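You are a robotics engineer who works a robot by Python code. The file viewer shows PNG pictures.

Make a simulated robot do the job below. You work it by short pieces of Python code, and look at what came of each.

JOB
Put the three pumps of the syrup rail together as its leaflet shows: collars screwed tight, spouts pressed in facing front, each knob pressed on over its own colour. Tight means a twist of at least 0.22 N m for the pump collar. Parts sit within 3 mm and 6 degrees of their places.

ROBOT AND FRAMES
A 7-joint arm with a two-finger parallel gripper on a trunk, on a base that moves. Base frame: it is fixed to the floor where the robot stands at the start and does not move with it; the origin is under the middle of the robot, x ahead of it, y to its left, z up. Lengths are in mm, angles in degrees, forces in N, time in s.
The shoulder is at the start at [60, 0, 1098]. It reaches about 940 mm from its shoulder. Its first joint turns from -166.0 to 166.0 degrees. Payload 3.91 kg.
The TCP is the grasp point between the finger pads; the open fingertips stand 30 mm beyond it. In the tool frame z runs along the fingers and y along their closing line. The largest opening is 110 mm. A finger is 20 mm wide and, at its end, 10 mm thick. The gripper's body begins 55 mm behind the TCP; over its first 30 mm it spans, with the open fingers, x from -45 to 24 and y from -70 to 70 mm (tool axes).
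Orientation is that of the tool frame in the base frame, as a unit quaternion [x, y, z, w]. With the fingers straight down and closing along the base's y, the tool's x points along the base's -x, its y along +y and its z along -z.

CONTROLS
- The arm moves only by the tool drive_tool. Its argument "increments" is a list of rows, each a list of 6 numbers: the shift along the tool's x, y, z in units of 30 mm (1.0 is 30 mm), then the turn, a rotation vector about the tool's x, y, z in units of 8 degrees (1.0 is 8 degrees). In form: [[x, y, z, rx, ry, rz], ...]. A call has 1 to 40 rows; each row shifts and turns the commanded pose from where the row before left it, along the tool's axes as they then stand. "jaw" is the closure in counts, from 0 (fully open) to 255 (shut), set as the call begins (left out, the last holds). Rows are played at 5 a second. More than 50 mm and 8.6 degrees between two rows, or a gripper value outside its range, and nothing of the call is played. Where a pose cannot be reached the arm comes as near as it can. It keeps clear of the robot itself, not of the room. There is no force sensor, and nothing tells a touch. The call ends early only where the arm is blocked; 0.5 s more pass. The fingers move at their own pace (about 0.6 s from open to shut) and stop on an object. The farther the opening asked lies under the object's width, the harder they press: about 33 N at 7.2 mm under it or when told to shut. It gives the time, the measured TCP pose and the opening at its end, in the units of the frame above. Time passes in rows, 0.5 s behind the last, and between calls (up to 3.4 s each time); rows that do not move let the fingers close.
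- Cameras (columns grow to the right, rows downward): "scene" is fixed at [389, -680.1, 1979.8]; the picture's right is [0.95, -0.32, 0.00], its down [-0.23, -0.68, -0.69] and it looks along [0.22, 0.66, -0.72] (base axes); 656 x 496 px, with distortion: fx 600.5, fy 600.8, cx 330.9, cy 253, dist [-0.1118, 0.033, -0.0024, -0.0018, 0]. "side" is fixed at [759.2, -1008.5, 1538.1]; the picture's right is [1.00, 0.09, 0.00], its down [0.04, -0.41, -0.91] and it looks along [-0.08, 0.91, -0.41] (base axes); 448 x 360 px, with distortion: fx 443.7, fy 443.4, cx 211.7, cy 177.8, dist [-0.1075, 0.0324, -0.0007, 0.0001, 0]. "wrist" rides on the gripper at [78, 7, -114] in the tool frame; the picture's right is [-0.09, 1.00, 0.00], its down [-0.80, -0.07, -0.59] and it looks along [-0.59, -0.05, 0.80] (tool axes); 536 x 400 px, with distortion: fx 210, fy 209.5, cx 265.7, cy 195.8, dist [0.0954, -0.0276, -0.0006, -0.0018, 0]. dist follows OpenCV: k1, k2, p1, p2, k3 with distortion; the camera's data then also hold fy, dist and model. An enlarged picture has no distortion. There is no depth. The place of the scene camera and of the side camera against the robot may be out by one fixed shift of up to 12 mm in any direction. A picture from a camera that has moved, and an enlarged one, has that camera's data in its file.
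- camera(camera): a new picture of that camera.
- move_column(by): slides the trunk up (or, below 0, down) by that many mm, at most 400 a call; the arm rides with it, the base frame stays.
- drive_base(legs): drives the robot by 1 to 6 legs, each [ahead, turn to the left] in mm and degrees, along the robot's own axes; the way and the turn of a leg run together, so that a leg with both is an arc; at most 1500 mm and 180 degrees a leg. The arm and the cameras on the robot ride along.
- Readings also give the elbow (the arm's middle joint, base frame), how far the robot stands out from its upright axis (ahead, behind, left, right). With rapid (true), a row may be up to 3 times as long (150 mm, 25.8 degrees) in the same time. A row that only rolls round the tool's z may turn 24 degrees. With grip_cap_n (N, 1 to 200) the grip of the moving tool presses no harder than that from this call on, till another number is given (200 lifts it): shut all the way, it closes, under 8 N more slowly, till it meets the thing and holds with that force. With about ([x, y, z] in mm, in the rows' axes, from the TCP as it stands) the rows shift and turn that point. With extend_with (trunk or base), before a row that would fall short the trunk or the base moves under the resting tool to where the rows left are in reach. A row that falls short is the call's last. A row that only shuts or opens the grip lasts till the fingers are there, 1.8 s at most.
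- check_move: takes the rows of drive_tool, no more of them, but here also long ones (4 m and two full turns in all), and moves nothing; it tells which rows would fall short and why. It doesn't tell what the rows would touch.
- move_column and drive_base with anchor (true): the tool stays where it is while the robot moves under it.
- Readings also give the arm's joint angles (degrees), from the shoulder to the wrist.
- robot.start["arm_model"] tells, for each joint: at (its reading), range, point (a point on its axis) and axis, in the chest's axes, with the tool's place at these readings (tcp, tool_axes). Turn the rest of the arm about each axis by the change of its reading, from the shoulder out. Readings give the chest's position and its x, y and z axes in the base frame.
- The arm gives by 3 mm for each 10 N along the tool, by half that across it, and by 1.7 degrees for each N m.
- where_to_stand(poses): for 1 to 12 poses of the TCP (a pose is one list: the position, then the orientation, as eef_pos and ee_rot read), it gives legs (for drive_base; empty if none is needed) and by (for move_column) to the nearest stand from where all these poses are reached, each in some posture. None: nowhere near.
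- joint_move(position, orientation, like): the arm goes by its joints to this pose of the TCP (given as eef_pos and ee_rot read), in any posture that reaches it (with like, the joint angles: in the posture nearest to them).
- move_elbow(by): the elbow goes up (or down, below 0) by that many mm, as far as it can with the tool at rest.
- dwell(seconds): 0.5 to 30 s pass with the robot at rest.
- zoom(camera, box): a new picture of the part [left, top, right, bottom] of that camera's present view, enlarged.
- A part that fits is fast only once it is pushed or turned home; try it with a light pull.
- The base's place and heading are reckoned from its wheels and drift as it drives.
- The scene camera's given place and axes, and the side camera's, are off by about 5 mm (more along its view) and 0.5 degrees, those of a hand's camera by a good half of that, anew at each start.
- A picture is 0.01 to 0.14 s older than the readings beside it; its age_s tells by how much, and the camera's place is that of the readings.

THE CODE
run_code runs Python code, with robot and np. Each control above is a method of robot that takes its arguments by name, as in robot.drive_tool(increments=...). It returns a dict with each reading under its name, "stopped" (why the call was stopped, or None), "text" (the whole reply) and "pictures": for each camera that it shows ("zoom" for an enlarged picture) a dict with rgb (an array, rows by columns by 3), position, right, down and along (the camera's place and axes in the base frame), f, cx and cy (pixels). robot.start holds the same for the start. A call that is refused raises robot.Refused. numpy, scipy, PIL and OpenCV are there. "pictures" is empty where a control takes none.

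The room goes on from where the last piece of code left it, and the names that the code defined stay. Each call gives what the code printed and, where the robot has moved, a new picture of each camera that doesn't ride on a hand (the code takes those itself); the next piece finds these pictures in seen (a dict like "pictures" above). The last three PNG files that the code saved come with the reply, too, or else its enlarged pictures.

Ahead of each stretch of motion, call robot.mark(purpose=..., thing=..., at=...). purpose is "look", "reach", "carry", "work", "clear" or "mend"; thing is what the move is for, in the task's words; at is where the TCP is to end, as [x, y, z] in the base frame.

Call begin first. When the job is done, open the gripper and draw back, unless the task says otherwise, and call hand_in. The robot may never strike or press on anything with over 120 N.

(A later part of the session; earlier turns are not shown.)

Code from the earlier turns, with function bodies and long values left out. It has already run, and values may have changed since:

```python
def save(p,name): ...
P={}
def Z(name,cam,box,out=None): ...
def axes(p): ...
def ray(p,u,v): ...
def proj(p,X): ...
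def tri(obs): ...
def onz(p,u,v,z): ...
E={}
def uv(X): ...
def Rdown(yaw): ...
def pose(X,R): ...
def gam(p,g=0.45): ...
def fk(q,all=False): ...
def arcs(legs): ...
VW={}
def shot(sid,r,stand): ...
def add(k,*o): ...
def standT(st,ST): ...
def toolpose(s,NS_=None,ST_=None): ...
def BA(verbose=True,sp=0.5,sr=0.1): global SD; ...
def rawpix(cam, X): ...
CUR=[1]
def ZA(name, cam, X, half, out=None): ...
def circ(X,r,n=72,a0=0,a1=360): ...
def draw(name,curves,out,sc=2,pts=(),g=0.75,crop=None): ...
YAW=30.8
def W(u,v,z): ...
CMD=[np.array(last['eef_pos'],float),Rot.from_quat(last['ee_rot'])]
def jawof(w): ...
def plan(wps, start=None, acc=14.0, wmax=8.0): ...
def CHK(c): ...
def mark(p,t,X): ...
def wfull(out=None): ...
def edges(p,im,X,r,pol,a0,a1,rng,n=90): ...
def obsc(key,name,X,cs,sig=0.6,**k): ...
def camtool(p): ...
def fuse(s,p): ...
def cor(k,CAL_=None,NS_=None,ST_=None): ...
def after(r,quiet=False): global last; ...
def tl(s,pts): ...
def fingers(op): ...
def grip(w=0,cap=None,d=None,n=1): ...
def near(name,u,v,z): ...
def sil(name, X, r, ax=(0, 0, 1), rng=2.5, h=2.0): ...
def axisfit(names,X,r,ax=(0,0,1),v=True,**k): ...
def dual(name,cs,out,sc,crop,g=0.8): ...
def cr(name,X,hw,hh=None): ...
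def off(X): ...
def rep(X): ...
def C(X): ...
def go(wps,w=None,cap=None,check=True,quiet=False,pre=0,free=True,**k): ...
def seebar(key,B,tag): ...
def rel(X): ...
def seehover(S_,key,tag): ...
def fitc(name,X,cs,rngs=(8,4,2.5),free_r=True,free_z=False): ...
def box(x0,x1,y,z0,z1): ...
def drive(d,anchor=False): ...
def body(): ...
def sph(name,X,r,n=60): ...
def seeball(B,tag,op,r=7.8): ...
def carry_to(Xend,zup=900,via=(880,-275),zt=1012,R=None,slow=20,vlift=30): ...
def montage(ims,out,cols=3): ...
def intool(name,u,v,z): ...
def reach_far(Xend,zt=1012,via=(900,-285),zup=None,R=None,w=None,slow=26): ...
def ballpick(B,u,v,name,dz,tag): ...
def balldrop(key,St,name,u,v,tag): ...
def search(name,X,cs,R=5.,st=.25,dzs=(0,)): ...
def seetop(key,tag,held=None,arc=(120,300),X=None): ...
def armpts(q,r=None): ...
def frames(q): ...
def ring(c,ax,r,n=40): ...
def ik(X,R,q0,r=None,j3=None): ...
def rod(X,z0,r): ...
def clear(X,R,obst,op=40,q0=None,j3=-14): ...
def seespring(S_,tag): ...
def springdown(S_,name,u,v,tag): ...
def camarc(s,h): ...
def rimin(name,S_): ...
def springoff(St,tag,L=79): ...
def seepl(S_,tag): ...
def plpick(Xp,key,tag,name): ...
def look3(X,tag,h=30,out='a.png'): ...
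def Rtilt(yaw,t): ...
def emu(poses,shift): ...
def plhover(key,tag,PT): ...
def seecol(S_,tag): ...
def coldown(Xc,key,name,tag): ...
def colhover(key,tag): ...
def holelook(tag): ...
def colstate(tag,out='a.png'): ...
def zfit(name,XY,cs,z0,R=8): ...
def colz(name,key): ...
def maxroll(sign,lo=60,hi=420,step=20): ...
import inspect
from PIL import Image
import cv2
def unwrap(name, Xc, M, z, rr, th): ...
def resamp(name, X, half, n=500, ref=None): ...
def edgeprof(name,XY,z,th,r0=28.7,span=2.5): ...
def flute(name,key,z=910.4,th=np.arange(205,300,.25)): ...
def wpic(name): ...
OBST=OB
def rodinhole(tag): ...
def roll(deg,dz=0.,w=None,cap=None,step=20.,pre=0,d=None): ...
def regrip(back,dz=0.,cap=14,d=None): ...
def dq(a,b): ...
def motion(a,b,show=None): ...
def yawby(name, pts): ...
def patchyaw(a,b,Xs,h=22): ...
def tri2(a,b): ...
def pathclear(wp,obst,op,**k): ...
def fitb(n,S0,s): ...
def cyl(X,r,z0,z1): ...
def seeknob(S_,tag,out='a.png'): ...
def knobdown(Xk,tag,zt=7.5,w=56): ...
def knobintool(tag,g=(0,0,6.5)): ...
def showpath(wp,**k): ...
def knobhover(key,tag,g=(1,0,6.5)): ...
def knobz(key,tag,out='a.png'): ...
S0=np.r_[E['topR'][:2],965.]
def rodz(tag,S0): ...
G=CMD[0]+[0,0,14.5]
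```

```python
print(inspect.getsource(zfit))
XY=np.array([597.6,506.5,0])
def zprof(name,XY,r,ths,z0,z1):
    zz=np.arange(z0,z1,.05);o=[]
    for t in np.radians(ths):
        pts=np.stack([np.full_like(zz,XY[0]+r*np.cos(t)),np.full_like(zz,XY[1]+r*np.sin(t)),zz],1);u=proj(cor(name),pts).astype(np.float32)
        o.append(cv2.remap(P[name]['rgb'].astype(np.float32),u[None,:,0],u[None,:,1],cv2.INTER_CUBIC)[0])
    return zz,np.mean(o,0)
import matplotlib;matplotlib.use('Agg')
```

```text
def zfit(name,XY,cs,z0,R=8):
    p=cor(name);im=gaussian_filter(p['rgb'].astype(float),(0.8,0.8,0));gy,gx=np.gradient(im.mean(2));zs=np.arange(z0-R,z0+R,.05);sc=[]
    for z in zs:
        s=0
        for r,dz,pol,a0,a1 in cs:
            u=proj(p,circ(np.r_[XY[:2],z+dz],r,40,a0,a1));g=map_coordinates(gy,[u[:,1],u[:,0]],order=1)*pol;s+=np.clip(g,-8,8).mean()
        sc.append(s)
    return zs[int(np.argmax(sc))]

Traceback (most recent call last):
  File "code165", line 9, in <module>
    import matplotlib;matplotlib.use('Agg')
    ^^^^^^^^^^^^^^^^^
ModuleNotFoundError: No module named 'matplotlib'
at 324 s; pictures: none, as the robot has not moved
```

```python
def cylunwrap(name,XY,r,th,zz):
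    Z_,T_=np.meshgrid(zz,np.radians(th),indexing='ij')
    pts=np.stack([XY[0]+r*np.cos(T_),XY[1]+r*np.sin(T_),Z_],-1);u=proj(cor(name),pts.reshape(-1,3)).reshape(*Z_.shape,2).astype(np.float32)
    im=(255*(cv2.remap(P[name]['rgb'],u[...,0],u[...,1],cv2.INTER_CUBIC)/255.)**.6).astype(np.uint8)
    for z in range(int(zz[-1])+1,int(zz[0])+1):
        y=int(round((zz[0]-z)/(zz[0]-zz[1])))
        if y>=len(zz): continue
        im[y,::(4 if z%5==0 else 24)]=[255,255,0]
        if z%5==0: cv2.putText(im,str(z),(3,y-2),0,.45,(255,255,0))
    return im
XY=np.array([597.6,506.5,0]);zz=np.arange(1030,985,-.05)
XYk=XY+[.3,0,0]
ims=[cylunwrap('n6d',XYk,19.85,np.arange(196,356,.35),zz),cylunwrap('kRD',E['kR'],19.85,np.arange(180,340,.35),zz-237)]
ims+=[cylunwrap(k,XY+[.2,0,0],5.8,np.arange(196,356,.7),zz) for k in('k7d','n4d')]
ims+=[cylunwrap('kCD',E['kC'],19.85,np.arange(180,340,.35),zz-237)]
Image.fromarray(np.hstack(ims)).save('a.png')
```

```text
at 324 s; pictures: a.png
```

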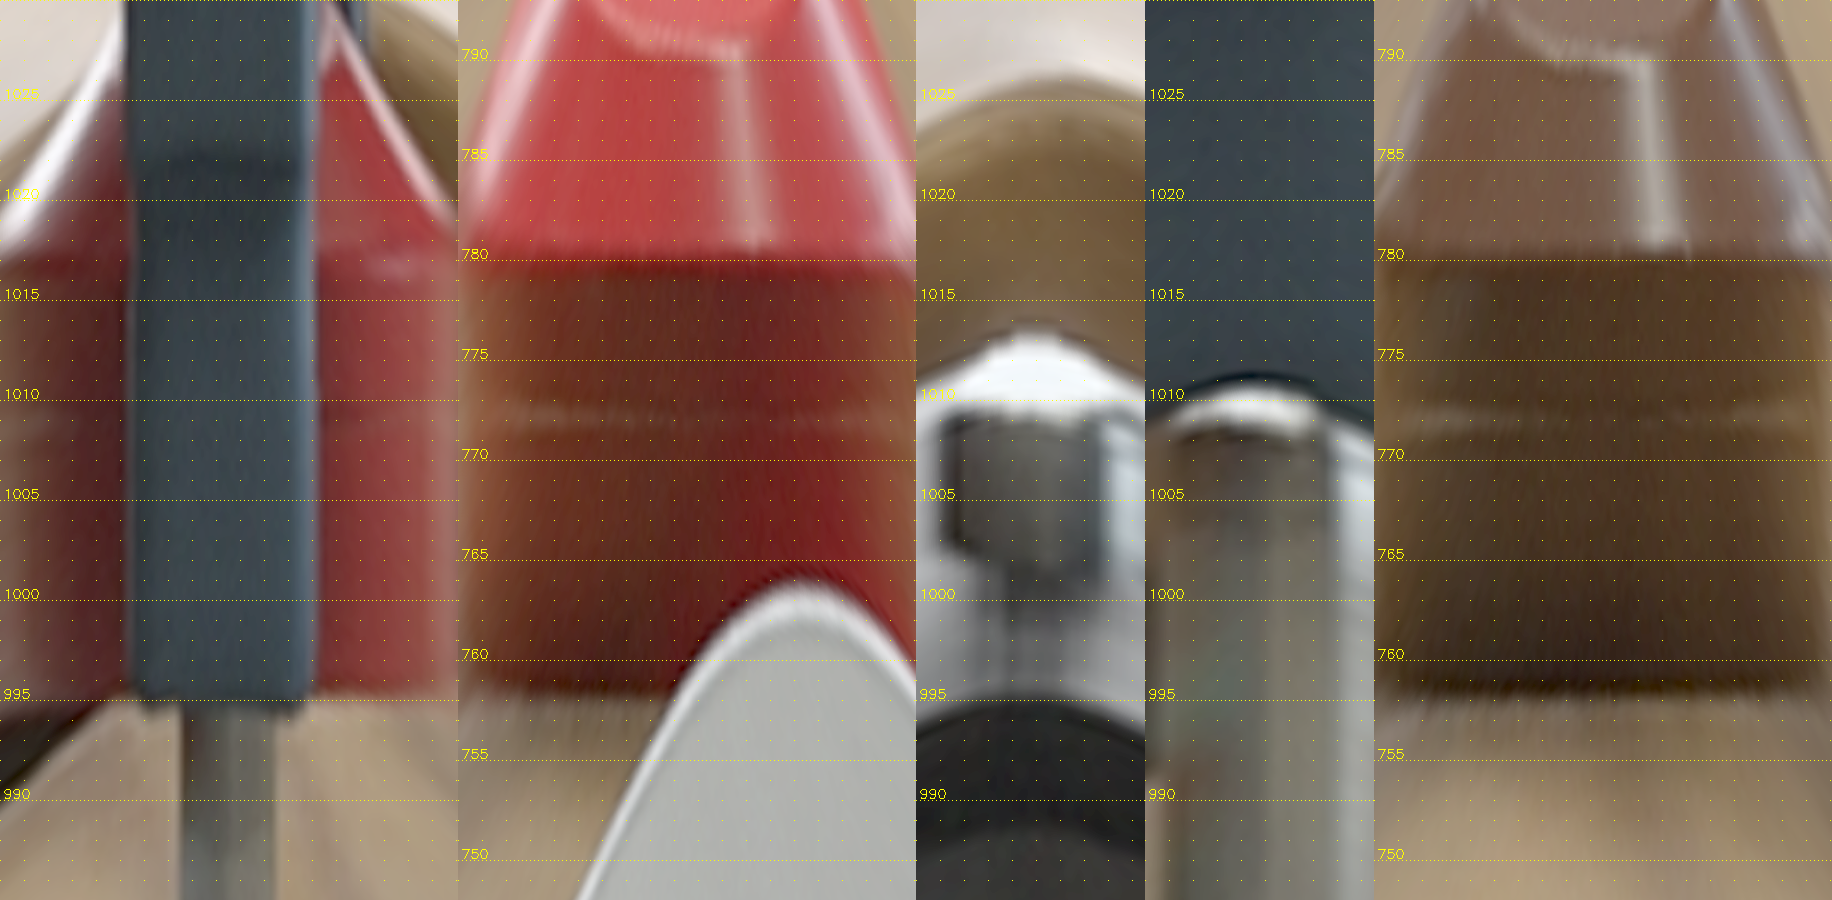

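```python
G=CMD[0]+[0,0,-3.3]
go([(G+[0,0,-8],None,7,0),(G+[0,0,-8.2],None,.25,0),(G,None,7)],free=False)
knobz('R','n8')
H=C(E['kC']+[0,0,46])
wp=[(CMD[0]+[0,0,50],None,26,22),(C(W(800,-130,1070)),Rdown(-2),45,90),(C(W(905,-325,960)),Rdown(YAW-25),45,70),(H+[0,0,30],Rdown(YAW-25),36,24),(H,None,20)]
OBST['KN']=cyl(E['topR'],20,995,1024)
cl=pathclear(wp,OBST,56);o=showpath(wp)
```

```text
shot 147 t 325.5 None pos [ 599.8  507.  1028.3] uv [ 774.8  128.4 1028.3] err [ 1.  -0.1 -2. ] e-c [-0.8  2.4  0.3] rot [-0.38  0.15 -0.43] open 38.5 q [-56.4, 24.6, -26.5, 108.1, 13.9, 50.8, 53.7] chest z 1095.9
knob in tool [1.935 0.004 6.188] (145, 0.1)
knob top z 1022.142659368092
19 {'LF': ('fing', 83, array([ 885., -291.,  981.])), 'RAIL': ('fing', 107, array([ 774.,  129., 1045.])), 'RODS': ('fing', 22, array([ 774.,  129., 1045.])), 'STEEL': ('fing', 98, array([ 919., -342.,  845.])), 'SP': ('fing', 44, array([ 915., -338.,  891.])), 'COL': ('fing', 63, array([ 774.,  129., 1045.])), 'KN': ('fing', 7, array([ 774.,  129., 1045.]))} [  4.  56. -25.  90.  32.  42. -19.] every row is in reach
[[774, 129, 1045], [774, 127, 1069], [777, 103, 1079], [780, 62, 1078], [784, 19, 1076], [789, -24, 1074], [793, -68, 1071], [802, -110, 1065], [814, -150, 1053], [830, -187, 1038], [848, -222, 1019], [867, -256, 1000], [885, -291, 981], [900, -318, 955], [909, -331, 925], [915, -338, 891], [918, -341, 865], [919, -342, 845], [919, -342, 833]]
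at 325 s; pictures: scene, side, a.png
```

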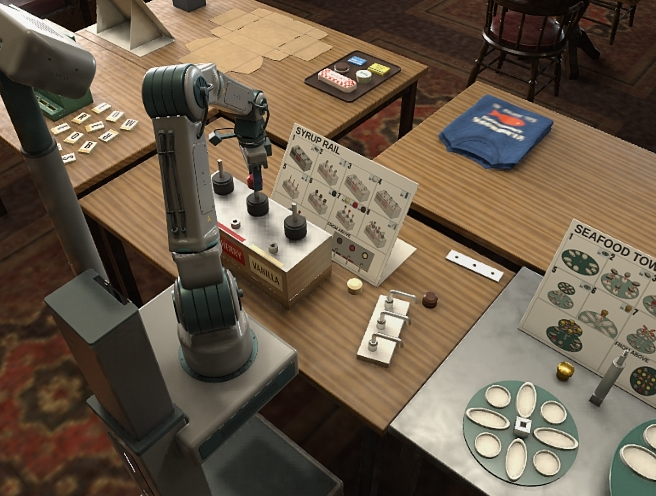

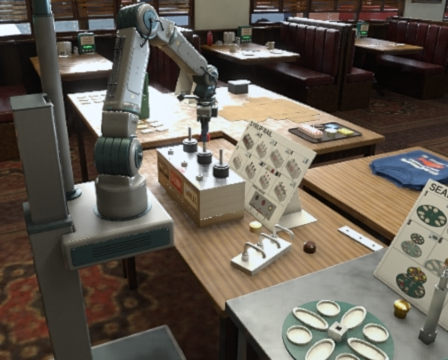

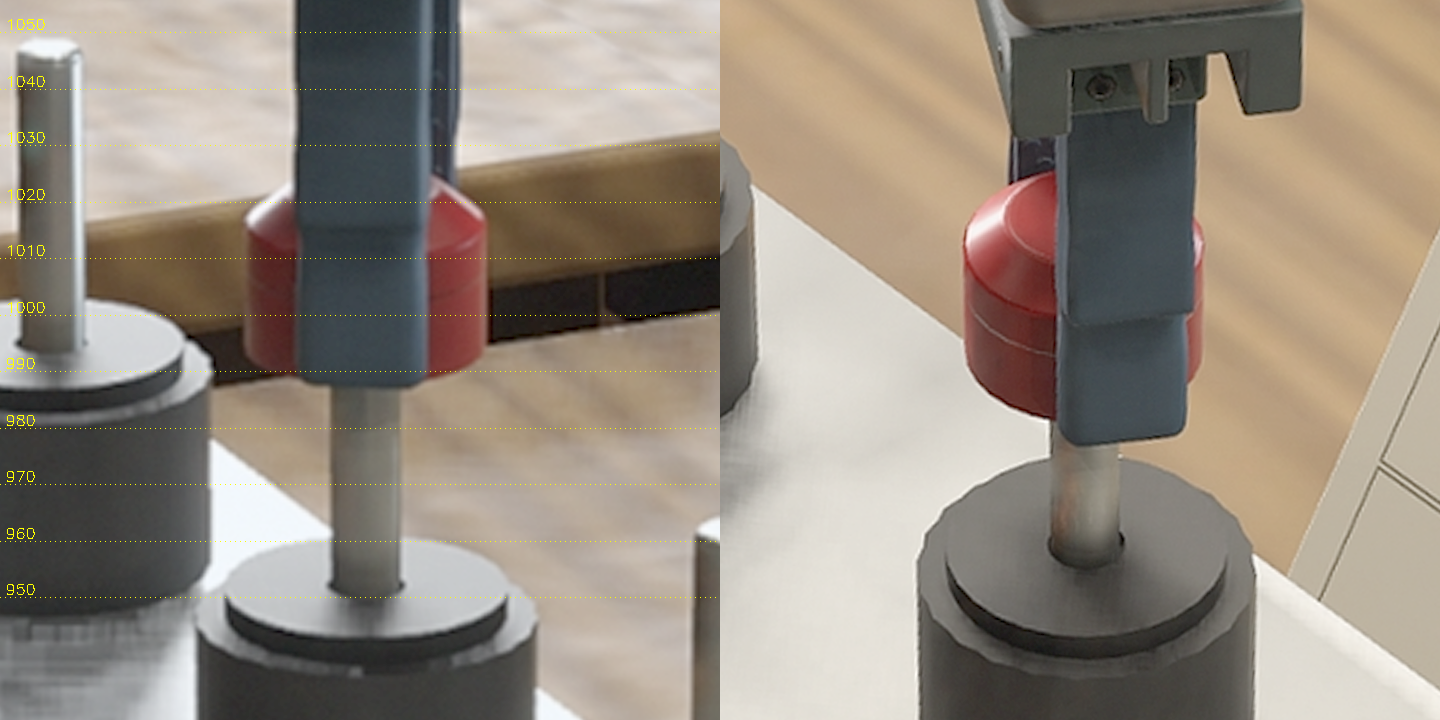

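```python
mark('reach','brown knob',H)
go(wp,w=58,pre=2)
Xk=seeknob(E['kC'],'m1');wfull('b.png')
```

```text
shot 148 t 330.4 None pos [963.4 174.1 829.4] uv [ 916.7 -343.7  829.4] err [-0.9 -2.5 -4.1] e-c [-0.2 -0.2 -1. ] rot [ 0.21  0.21 -0.41] open 57.3 q [4.6, 56.5, -23.9, 89.7, 31.4, 40.9, -18.4] chest z 1097.0
knob [964.666 175.829 785.238] [ 0.413 -1.967  0.   ] (142, 0.2) in tool [-0.187 -0.617 44.14 ] free r [-0.125 -0.506 44.141] [12.464 20.045]
at 330 s; pictures: scene, side, a.png, b.png
```

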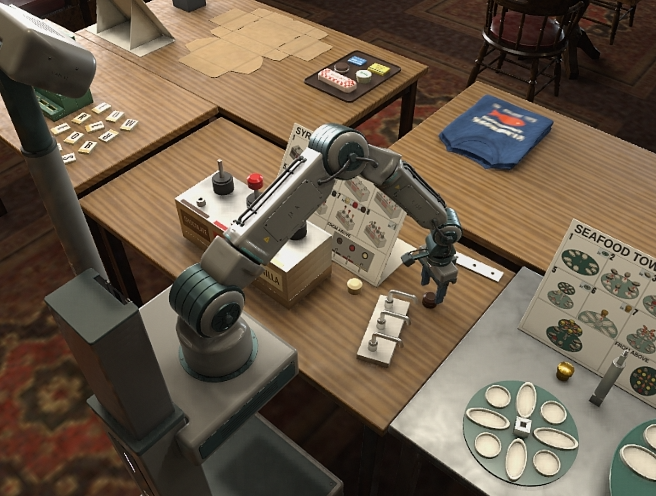

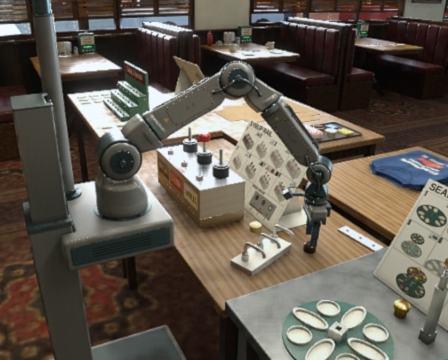

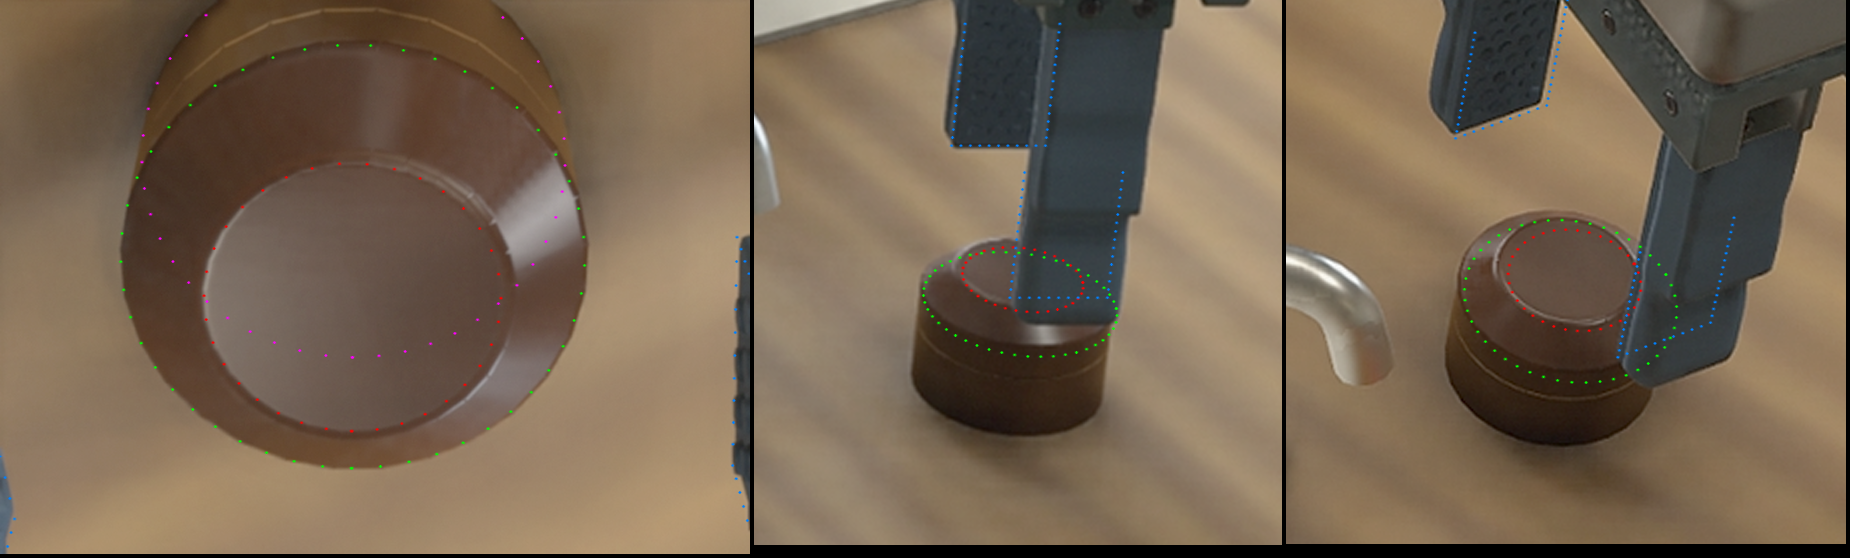

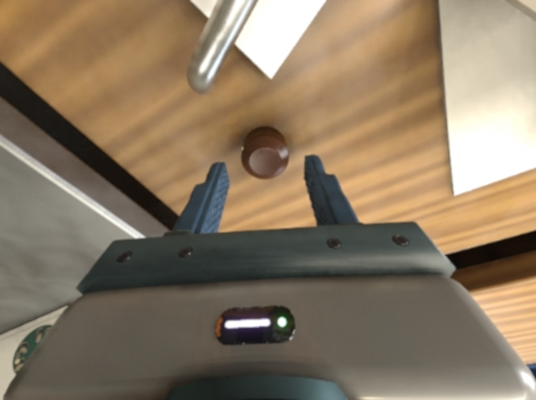

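```python
mark('reach','brown knob',C(E['kC']+[0,0,7.5]))
Xk2=onz(cor('m1w'),*proj(cor('m1w'),Xk)[0],786.2)
st=knobdown(Xk2,'m2',zt=7.8,w=None);print(st)
assert abs(st[0])<3 and abs(st[1])<3 and 4<st[2]<10
op=grip(0,cap=200,n=1);assert 34<op<42
Xk=knobintool('m3');T,M=toolpose(CUR[0]);kt=M.T@(Xk-T)
HC=C(np.r_[528,622,1008.6+8+34.5])-Rdown(0).apply([kt[0],kt[1],0])+[-1,-1,1];print(HC)
wp=[(CMD[0]+[0,0,70],None,30,25),(C(W(850,-250,1045)),Rdown(4),45,90),(C(W(778,125,1088)),Rdown(1),45,60),(HC+[0,0,20],Rdown(0),34,14),(HC,None,14)]
cl=pathclear(wp,OBST,40);o=showpath(wp)
```

```text
shot 149 t 331.6 None pos [962.7 173.5 795. ] uv [ 915.8 -343.9  795. ] err [-1.4 -2.6 -3.1] e-c [-1.5  0.4  0. ] rot [ 0.24  0.16 -0.45] open 57.3 q [5.8, 60.0, -22.2, 88.6, 32.3, 38.1, -19.0] chest z 1097.0
knob [962.91 176.25 786.2 ] [-1.261  0.42   0.   ] (123, 0.21) in tool [0.936 0.648 8.801] free r [0.903 0.678 8.801] [12.389 19.792]
[0.936 0.648 8.801]
shot 150 t 333.0 None pos [962.3 173.8 794.8] uv [ 915.6 -343.4  794.8] err [-1.8 -2.3 -3.2] e-c [-1.6  0.5 -0. ] rot [ 0.25  0.15 -0.45] open 38.7 q [5.8, 60.0, -22.1, 88.7, 32.4, 38.1, -19.0] chest z 1097.0
knob in tool [1.692 0.861 6.549] (108, 0.32)
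[ 528.743  619.493 1052.181]
22 {'LF': ('body', 82, array([ 918., -342.,  813.])), 'RAIL': ('fing', 114, array([ 771.,  261., 1052.])), 'RODS': ('fing', 17, array([ 771.,  261., 1052.])), 'STEEL': ('body', 99, array([ 918., -342.,  813.])), 'SP': ('fing', 35, array([ 904., -324.,  905.])), 'COL': ('fing', 70, array([ 771.,  261., 1052.])), 'KN': ('fing', 32, array([ 775.,  189., 1080.]))} [-62.  34. -22.  88.  14.  61.  67.] every row is in reach
[[918, -342, 813], [918, -342, 841], [916, -339, 871], [904, -324, 905], [889, -304, 942], [875, -284, 980], [860, -258, 1013], [847, -223, 1038], [836, -182, 1053], [828, -139, 1058], [819, -95, 1063], [811, -51, 1068], [802, -7, 1073], [794, 37, 1078], [786, 81, 1083], [780, 122, 1084], [776, 156, 1083], [775, 189, 1080], [773, 223, 1076], [772, 251, 1073], [771, 261, 1064], [771, 261, 1052]]
at 333 s; pictures: scene, side, a.png
```

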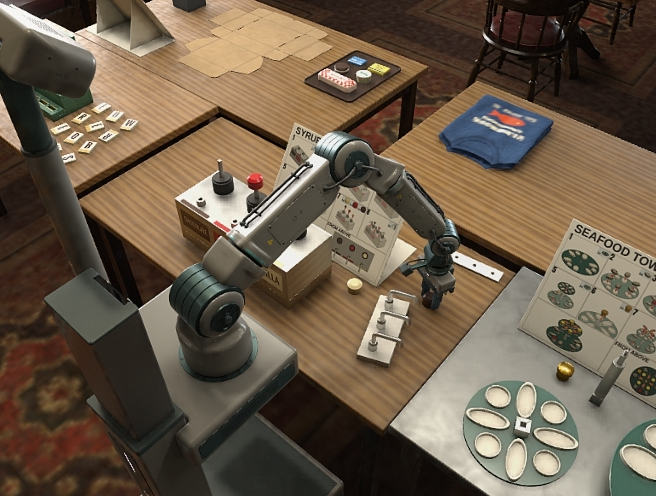

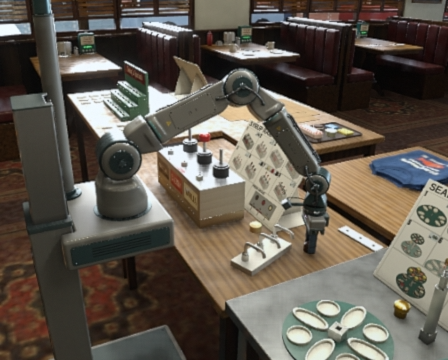

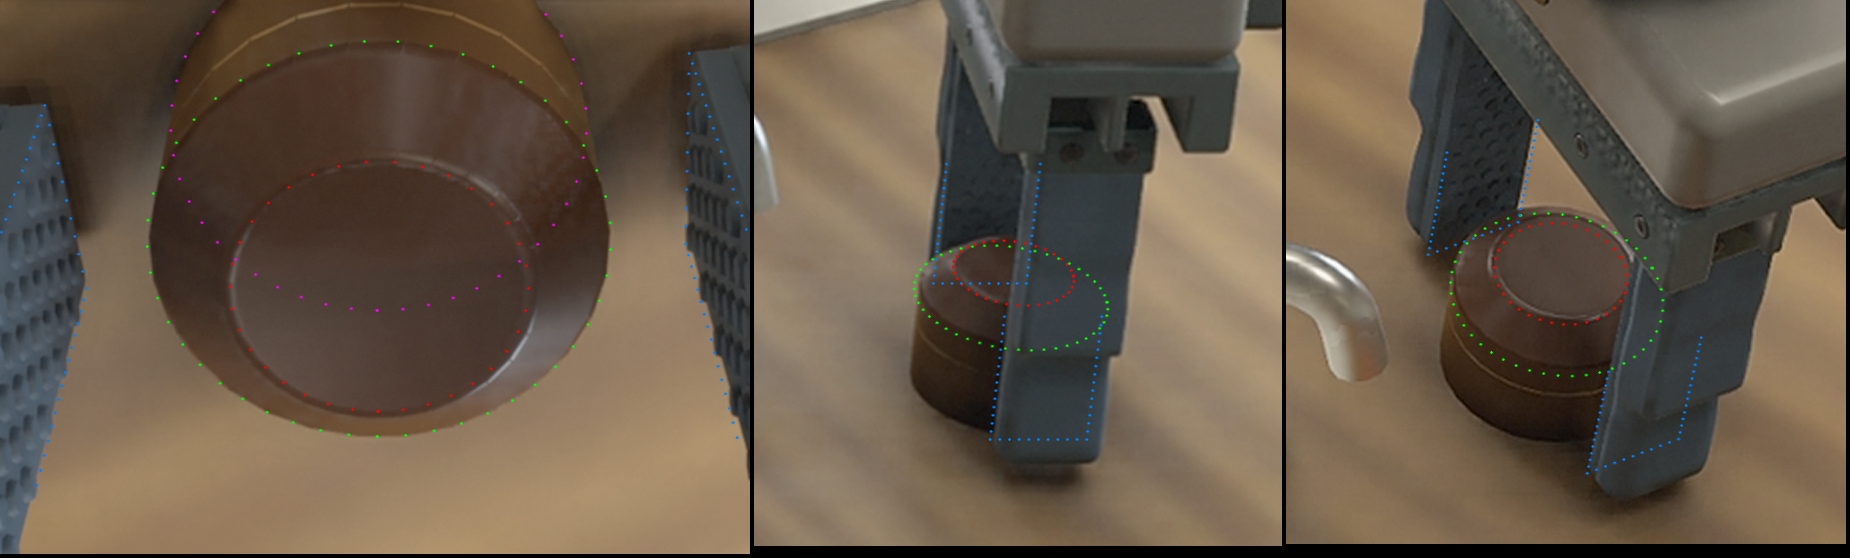

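```python
HC=HC+[-.5,.6,0];wp[-2]=(HC+[0,0,20],Rdown(0),34,14);wp[-1]=(HC,None,14)
mark('carry','brown knob',HC)
go(wp)
Xk,Sc=knobhover('C','m4',g=(1,0,8))
```

```text
shot 151 t 337.9 None pos [ 531.7  620.2 1049.4] uv [ 774.3  260.5 1049.4] err [ 3.5  0.1 -2.8] e-c [-0.7  2.7 -1.4] rot [-0.11  0.21 -0.19] open 38.7 q [-63.6, 34.4, -25.1, 87.9, 16.2, 61.4, 64.9] chest z 1096.7
knob in tool [-0.209  0.14   9.308] (146, 0.13)
collar in tool [ 1.664  0.787 97.383] (90, 0.05) knob - collar (world) [ 2.197 -0.467 88.068] (tool) [ -1.874  -0.647 -88.074]
at 338 s; pictures: scene, side, a.png
```

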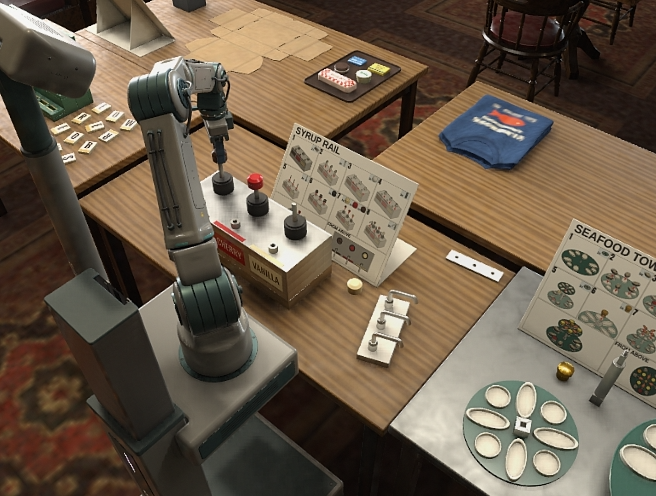

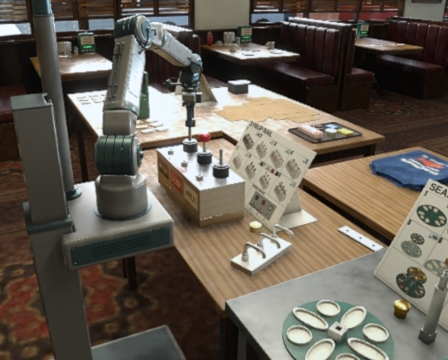

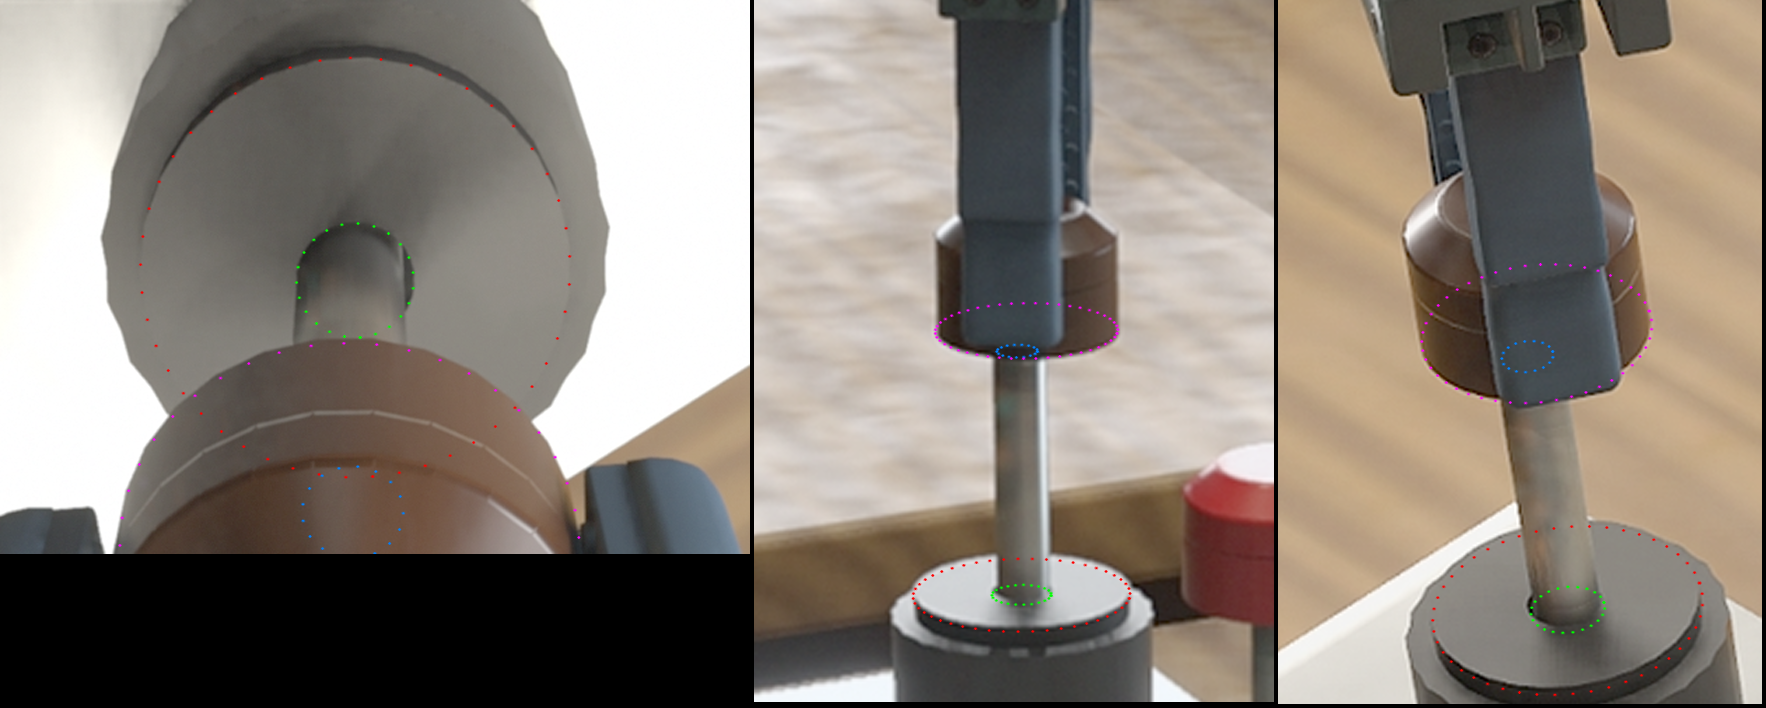

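```python
def presshome(d,zfree,over=9.5):
    A=CMD[0]+[d[0],d[1],-1.];G=np.r_[A[:2],zfree]
    go([(A,None,2,0),(G+[0,0,-over],None,7,0),(G+[0,0,-over-.2],None,.25,0),(G,None,7)],free=False)
mark('work','brown knob',[530.3,620,1031.7])
presshome([-1.2,-.3],1034.3)
Xk=knobz('C','m5')
```

```text
shot 152 t 339.7 None pos [ 529.1  620.6 1031. ] uv [ 772.2  262.2 1031. ] err [ 2.   0.8 -3.3] e-c [0.3 0.8 2.5] rot [ 0.14 -0.06 -0.18] open 38.7 q [-63.8, 35.3, -24.6, 89.5, 16.4, 58.6, 65.0] chest z 1097.3
knob in tool [1.399 0.534 6.292] (128, 0.22)
knob top z 1024.6804246090076
at 340 s; pictures: scene, side, a.png
```

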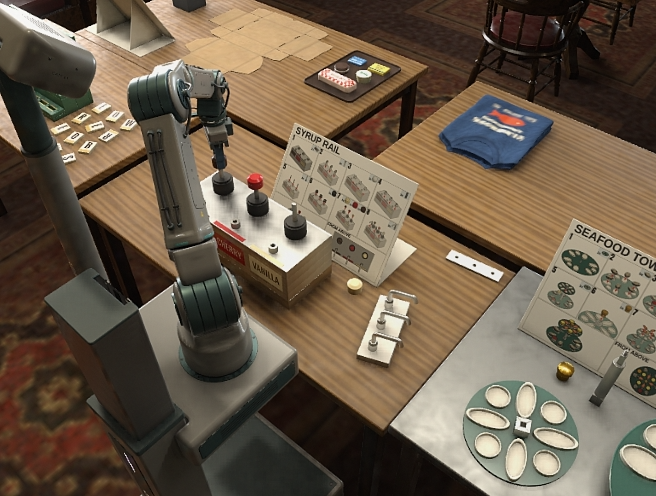

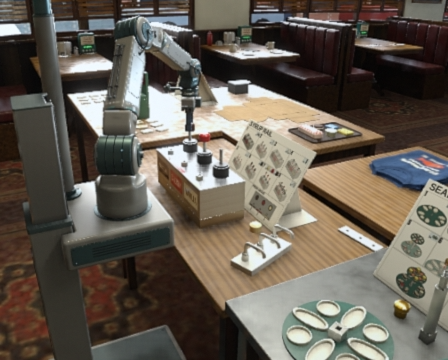

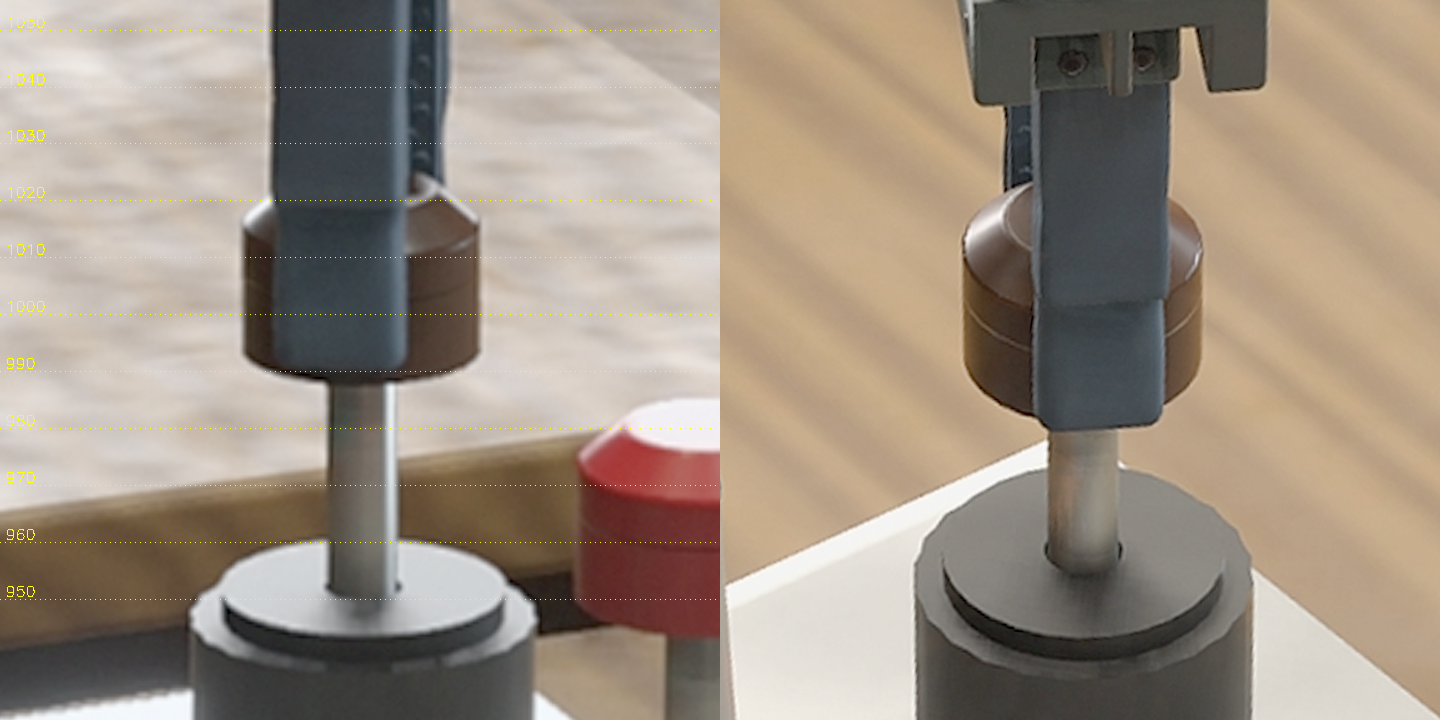

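```python
XY=np.array([528.4,622.5,0]);zz=np.arange(1030,985,-.05)
ims=[cylunwrap('m5d',XY,19.85,np.arange(198,358,.35),zz)]+[cylunwrap(k,XY+[.4,0,0],5.8,np.arange(198,358,.7),zz) for k in('n8d','j12d')]
Image.fromarray(np.hstack(ims)).save('a.png')
OBST['KN']=np.vstack([cyl(E['topR'],20,995,1024),cyl(E['topC'],20,995,1024)])
H=C(E['kV']+[0,0,46.5])
wp=[(CMD[0]+[0,0,52],None,26,22),(C(W(785,-70,1082)),Rdown(14),45,70),(C(W(815,-165,1010)),Rdown(YAW),42,50),(H+[0,0,40],Rdown(YAW),36,24),(H,None,20)]
cl=pathclear(wp,OBST,56);o=showpath(wp)
print(clear(E['kV']+[0,0,7],Rdown(YAW),OBST,56))
```

```text
19 {'LF': ('fing', 53, array([ 828., -162.,  833.])), 'RAIL': ('body', 25, array([ 828., -162.,  846.])), 'RODS': ('fing', 21, array([ 770.,  263., 1050.])), 'STEEL': ('body', 277, array([ 828., -162.,  833.])), 'SP': ('fing', 55, array([ 828., -162.,  866.])), 'COL': ('fing', 68, array([ 770.,  263., 1050.])), 'KN': ('fing', 4, array([ 770.,  263., 1050.]))} [-18.  45. -25. 118.  42.  26. -40.] every row is in reach
[[770, 263, 1050], [770, 261, 1075], [771, 236, 1086], [773, 193, 1085], [775, 148, 1085], [777, 103, 1084], [778, 59, 1083], [780, 14, 1083], [782, -31, 1081], [788, -74, 1070], [796, -110, 1052], [806, -142, 1026], [814, -160, 994], [819, -164, 958], [823, -163, 923], [826, -162, 889], [828, -162, 866], [828, -162, 846], [828, -162, 833]]
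({'LF': ('fing', 36), 'RAIL': ('body', 24), 'RODS': ('fore', 109), 'STEEL': ('body', 269), 'SP': ('body', 44), 'COL': ('body', 78), 'KN': ('fore', 223)}, array([ -9.,  49., -14., 116.,  35.,  19., -34.]), np.float64(0.0))
at 340 s; pictures: scene, side, a.png
```

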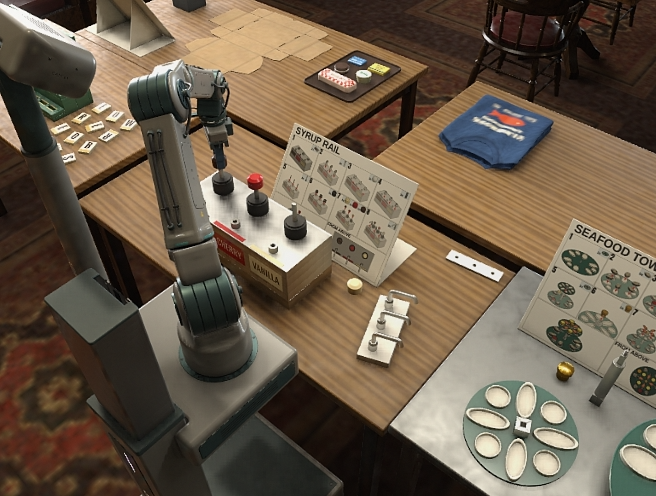

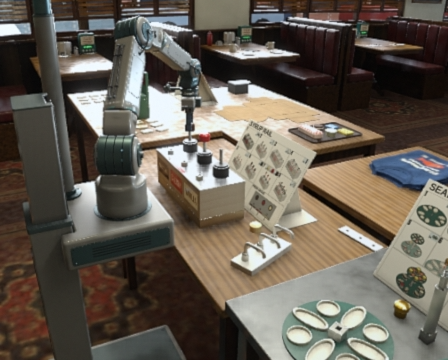

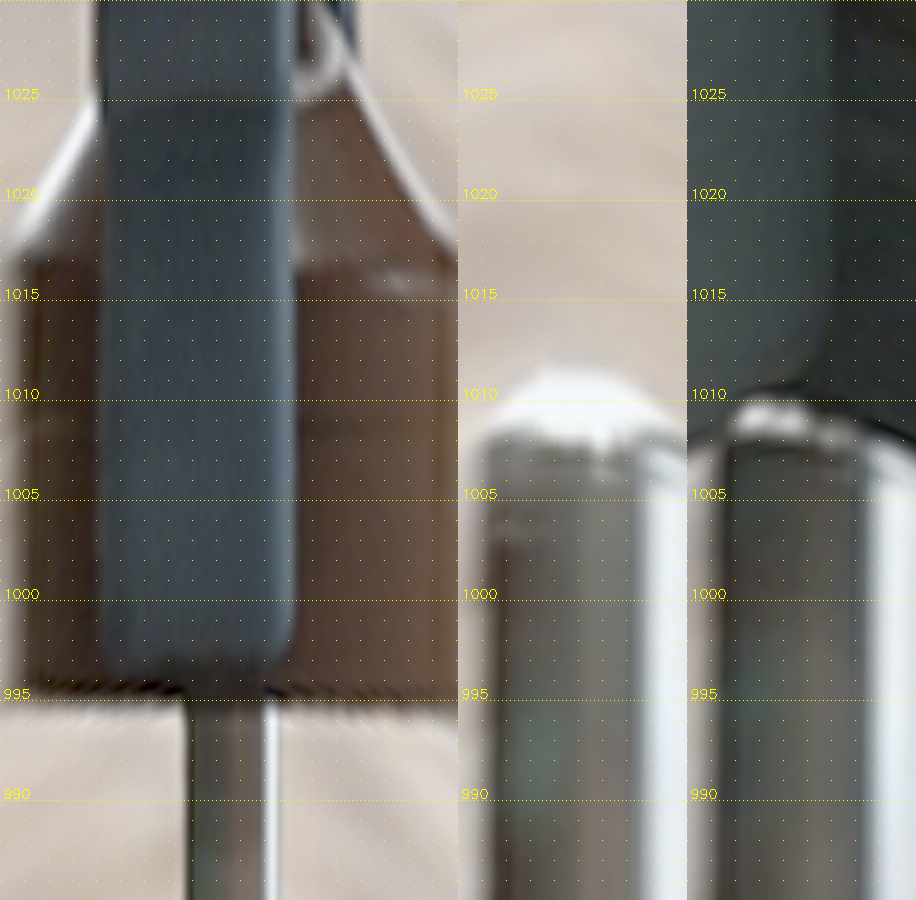

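```python
ZA('rVd','side',np.r_[E['topV'][:2],985],50);ZA('rVs','scene',np.r_[E['topV'][:2],985],50)
H=H+np.r_[(W(0,-3,0)-W(0,0,0))[:2],0]*0
wp[0]=(CMD[0]+[0,0,54],None,24,20)
mark('reach','cream knob',H)
go(wp,w=58,pre=2)
Xk=seeknob(np.r_[E['kV'][:2],786.2],'o1');wfull('b.png')
```

```text
shot 153 t 344.9 None pos [792.1 283.3 828.8] uv [ 825.5 -162.3  828.8] err [-1.9 -1.7 -4.6] e-c [-1.9 -0.9 -0.7] rot [-0.06 -0.1  -0.18] open 57.5 q [-11.3, 44.1, -16.5, 117.7, 30.9, 22.4, -30.1] chest z 1097.7
knob [793.428 283.42  786.2  ] [-0.501 -2.383  0.   ] (128, 0.18) in tool [ 0.187 -1.289 42.555] free r [ 0.215 -1.303 42.555] [12.3   19.937]
at 345 s; pictures: scene, side, a.png, b.png
```

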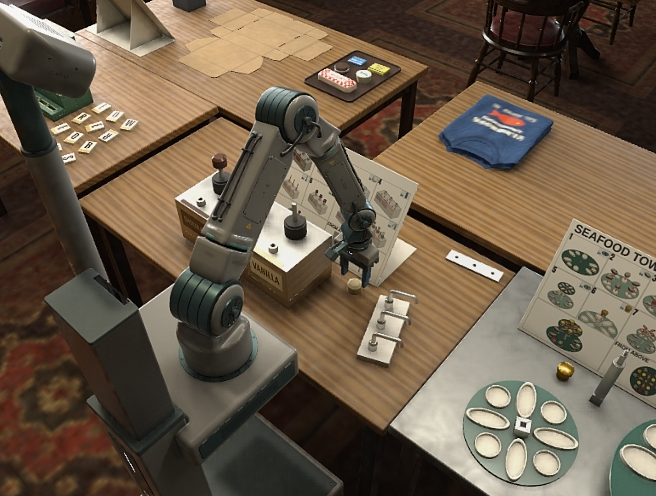

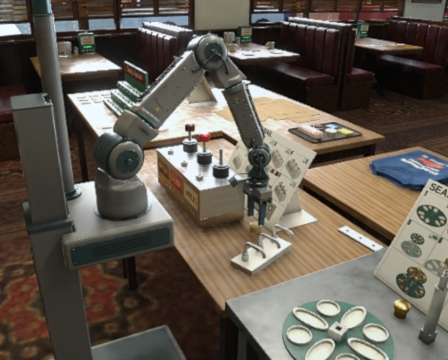

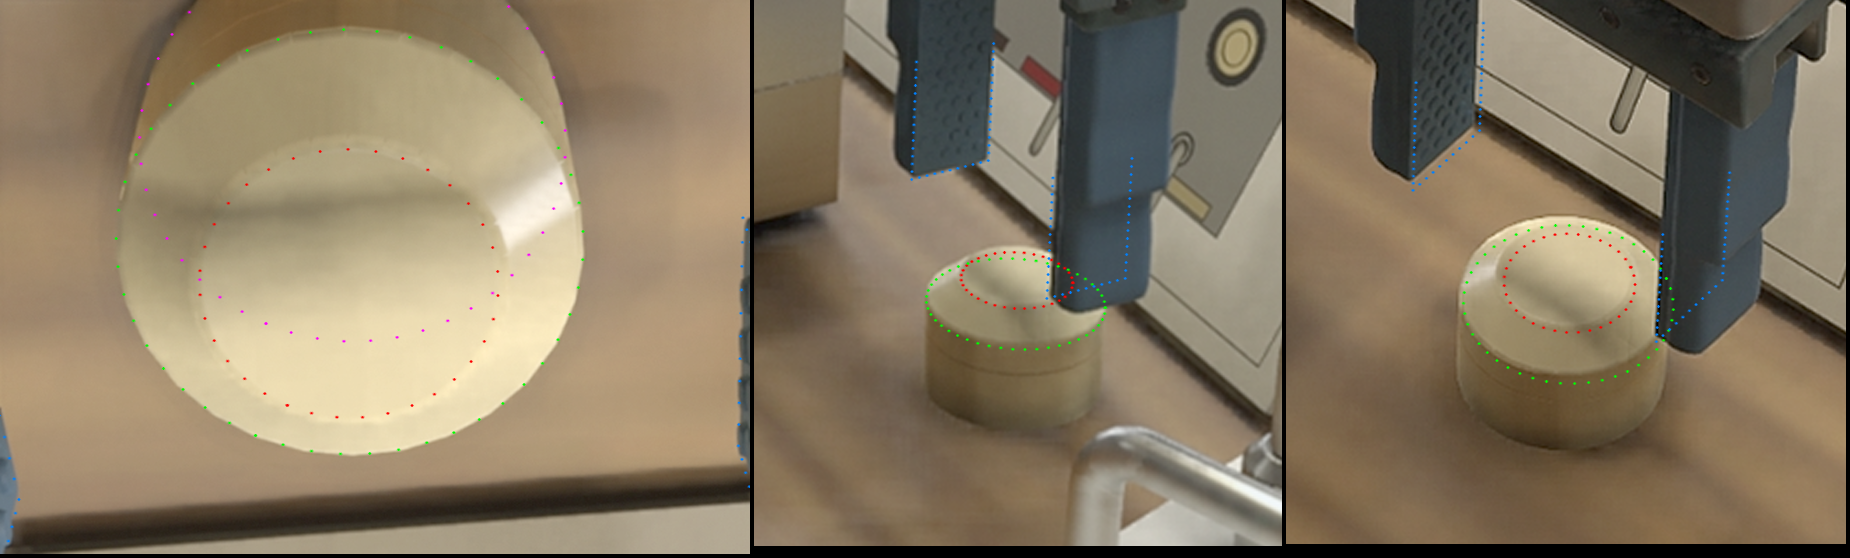

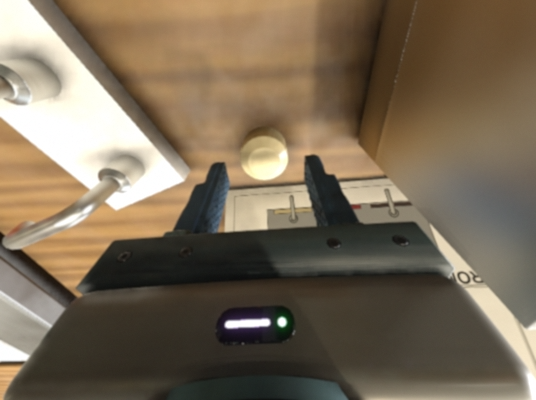

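```python
Z('sp153','wrist',[0,100,200,250]);VW['sp153']=('wrist',CUR[0])
mark('reach','cream knob',C(E['kV']+[0,0,7.5]))
st=knobdown(Xk,'o2',zt=7.5,w=None);print(st)
Z('sp154','wrist',[0,60,200,210]);VW['sp154']=('wrist',CUR[0])
assert abs(st[0])<3 and abs(st[1])<3 and 4<st[2]<10.5
op=grip(0,cap=200,n=1);assert 34<op<42
Xk=knobintool('o3',(st[0],0,st[2]));T,M=toolpose(CUR[0]);kt=M.T@(Xk-T)
HV=C(np.r_[666.7,390.6,1008.6+7+27.5+kt[2]])-Rdown(3).apply([kt[0],0,0])+[0,0,1.5];print(HV)
wp=[(CMD[0]+[0,0,150],None,36,40),(C(W(812,-150,1050)),Rdown(YAW-12),40,50),(HV+[0,0,18],Rdown(3),34,14),(HV,None,14)]
cl=pathclear(wp,OBST,40);o=showpath(wp)
```

```text
shot 154 t 346.0 None pos [792.8 282.  794. ] uv [ 825.3 -163.7  794. ] err [-1.7 -2.  -4.3] e-c [-0.3  1.1  1. ] rot [-0.06  0.01 -0.19] open 57.5 q [-8.4, 48.6, -13.1, 116.5, 32.3, 18.5, -31.7] chest z 1097.7
knob [793.541 283.938 786.2  ] [0.114 0.518 0.   ] (107, 0.12) in tool [-0.342  0.47   7.816] free r [-0.346  0.461  7.816] [12.589 19.909]
[-0.342  0.47   7.816]
shot 155 t 347.0 None pos [792.6 282.5 795. ] uv [ 825.4 -163.1  795. ] err [-1.9 -1.4 -3.3] e-c [-0.9 -0.4  0.5] rot [-0.03  0.03 -0.18] open 38.8 q [-8.4, 48.5, -13.2, 116.5, 32.2, 18.6, -31.7] chest z 1097.7
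knob in tool [0.278 0.142 6.905] (98, 0.18)
[ 666.407  389.607 1051.218]
14 {'LF': ('fing', 43, array([ 828., -163.,  813.])), 'RAIL': ('body', 26, array([ 828., -163.,  813.])), 'RODS': ('fing', 18, array([ 772.,   -7., 1051.])), 'STEEL': ('body', 271, array([ 828., -163.,  813.])), 'SP': ('body', 47, array([ 828., -163.,  813.])), 'COL': ('fing', 69, array([ 772.,   -7., 1051.])), 'KN': ('fing', 82, array([ 772.,   -7., 1051.]))} [-31.  13. -13. 119.   4.  48.  43.] every row is in reach
[[828, -163, 813], [828, -163, 840], [828, -163, 874], [828, -163, 908], [827, -162, 942], [823, -159, 979], [816, -154, 1016], [808, -135, 1044], [799, -106, 1056], [791, -76, 1060], [782, -45, 1064], [775, -18, 1068], [772, -7, 1062], [772, -7, 1051]]
at 347 s; pictures: scene, side, a.png
```

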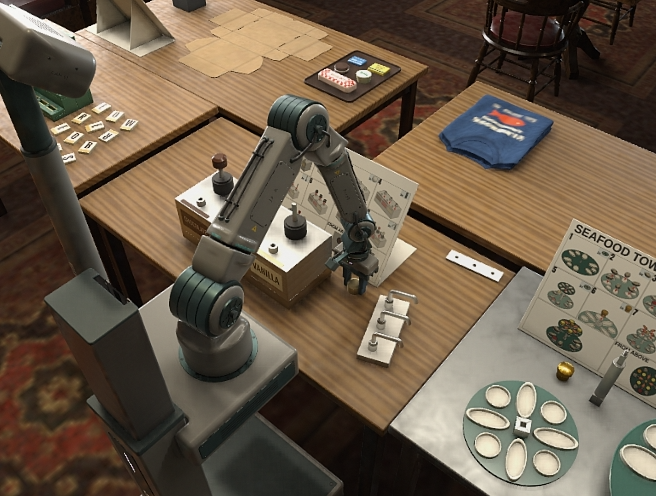

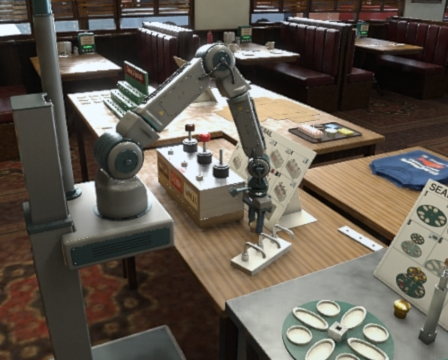

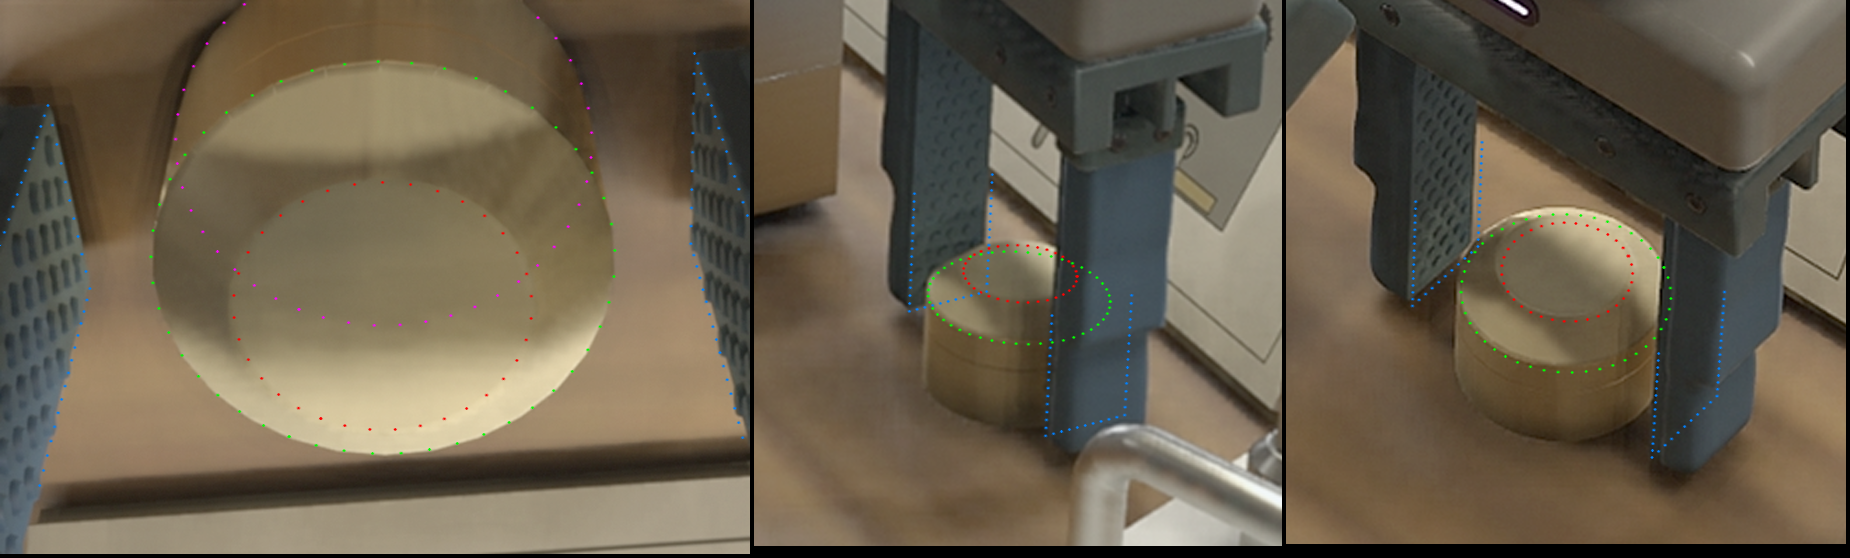

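```python
HV=HV+[0,0,1]
wp=[(CMD[0]+[0,0,150],None,36,40),(C(W(812,-150,1060)),Rdown(YAW-12),40,50),(HV+[0,0,18],Rdown(3),34,14),(HV,None,14)]
mark('carry','cream knob',HV)
go(wp)
Xk,Sc=knobhover('V','o4',g=(0,0,7.5))
```

```text
shot 156 t 350.3 None pos [ 667.1  388.1 1047.3] uv [ 771.8   -8.2 1047.3] err [ 0.7 -1.5 -4.9] e-c [-1.3  0.5 -0.6] rot [-0.08 -0.03 -0.26] open 38.8 q [-51.3, 15.6, -36.4, 119.4, 12.2, 48.7, 35.2] chest z 1098.2
knob in tool [-0.182  0.135  7.271] (140, 0.15)
collar in tool [-0.32   1.408 95.297] (86, 0.03) knob - collar (world) [-0.121 -1.149 88.028] (tool) [  0.139  -1.273 -88.026]
at 350 s; pictures: scene, side, a.png
```

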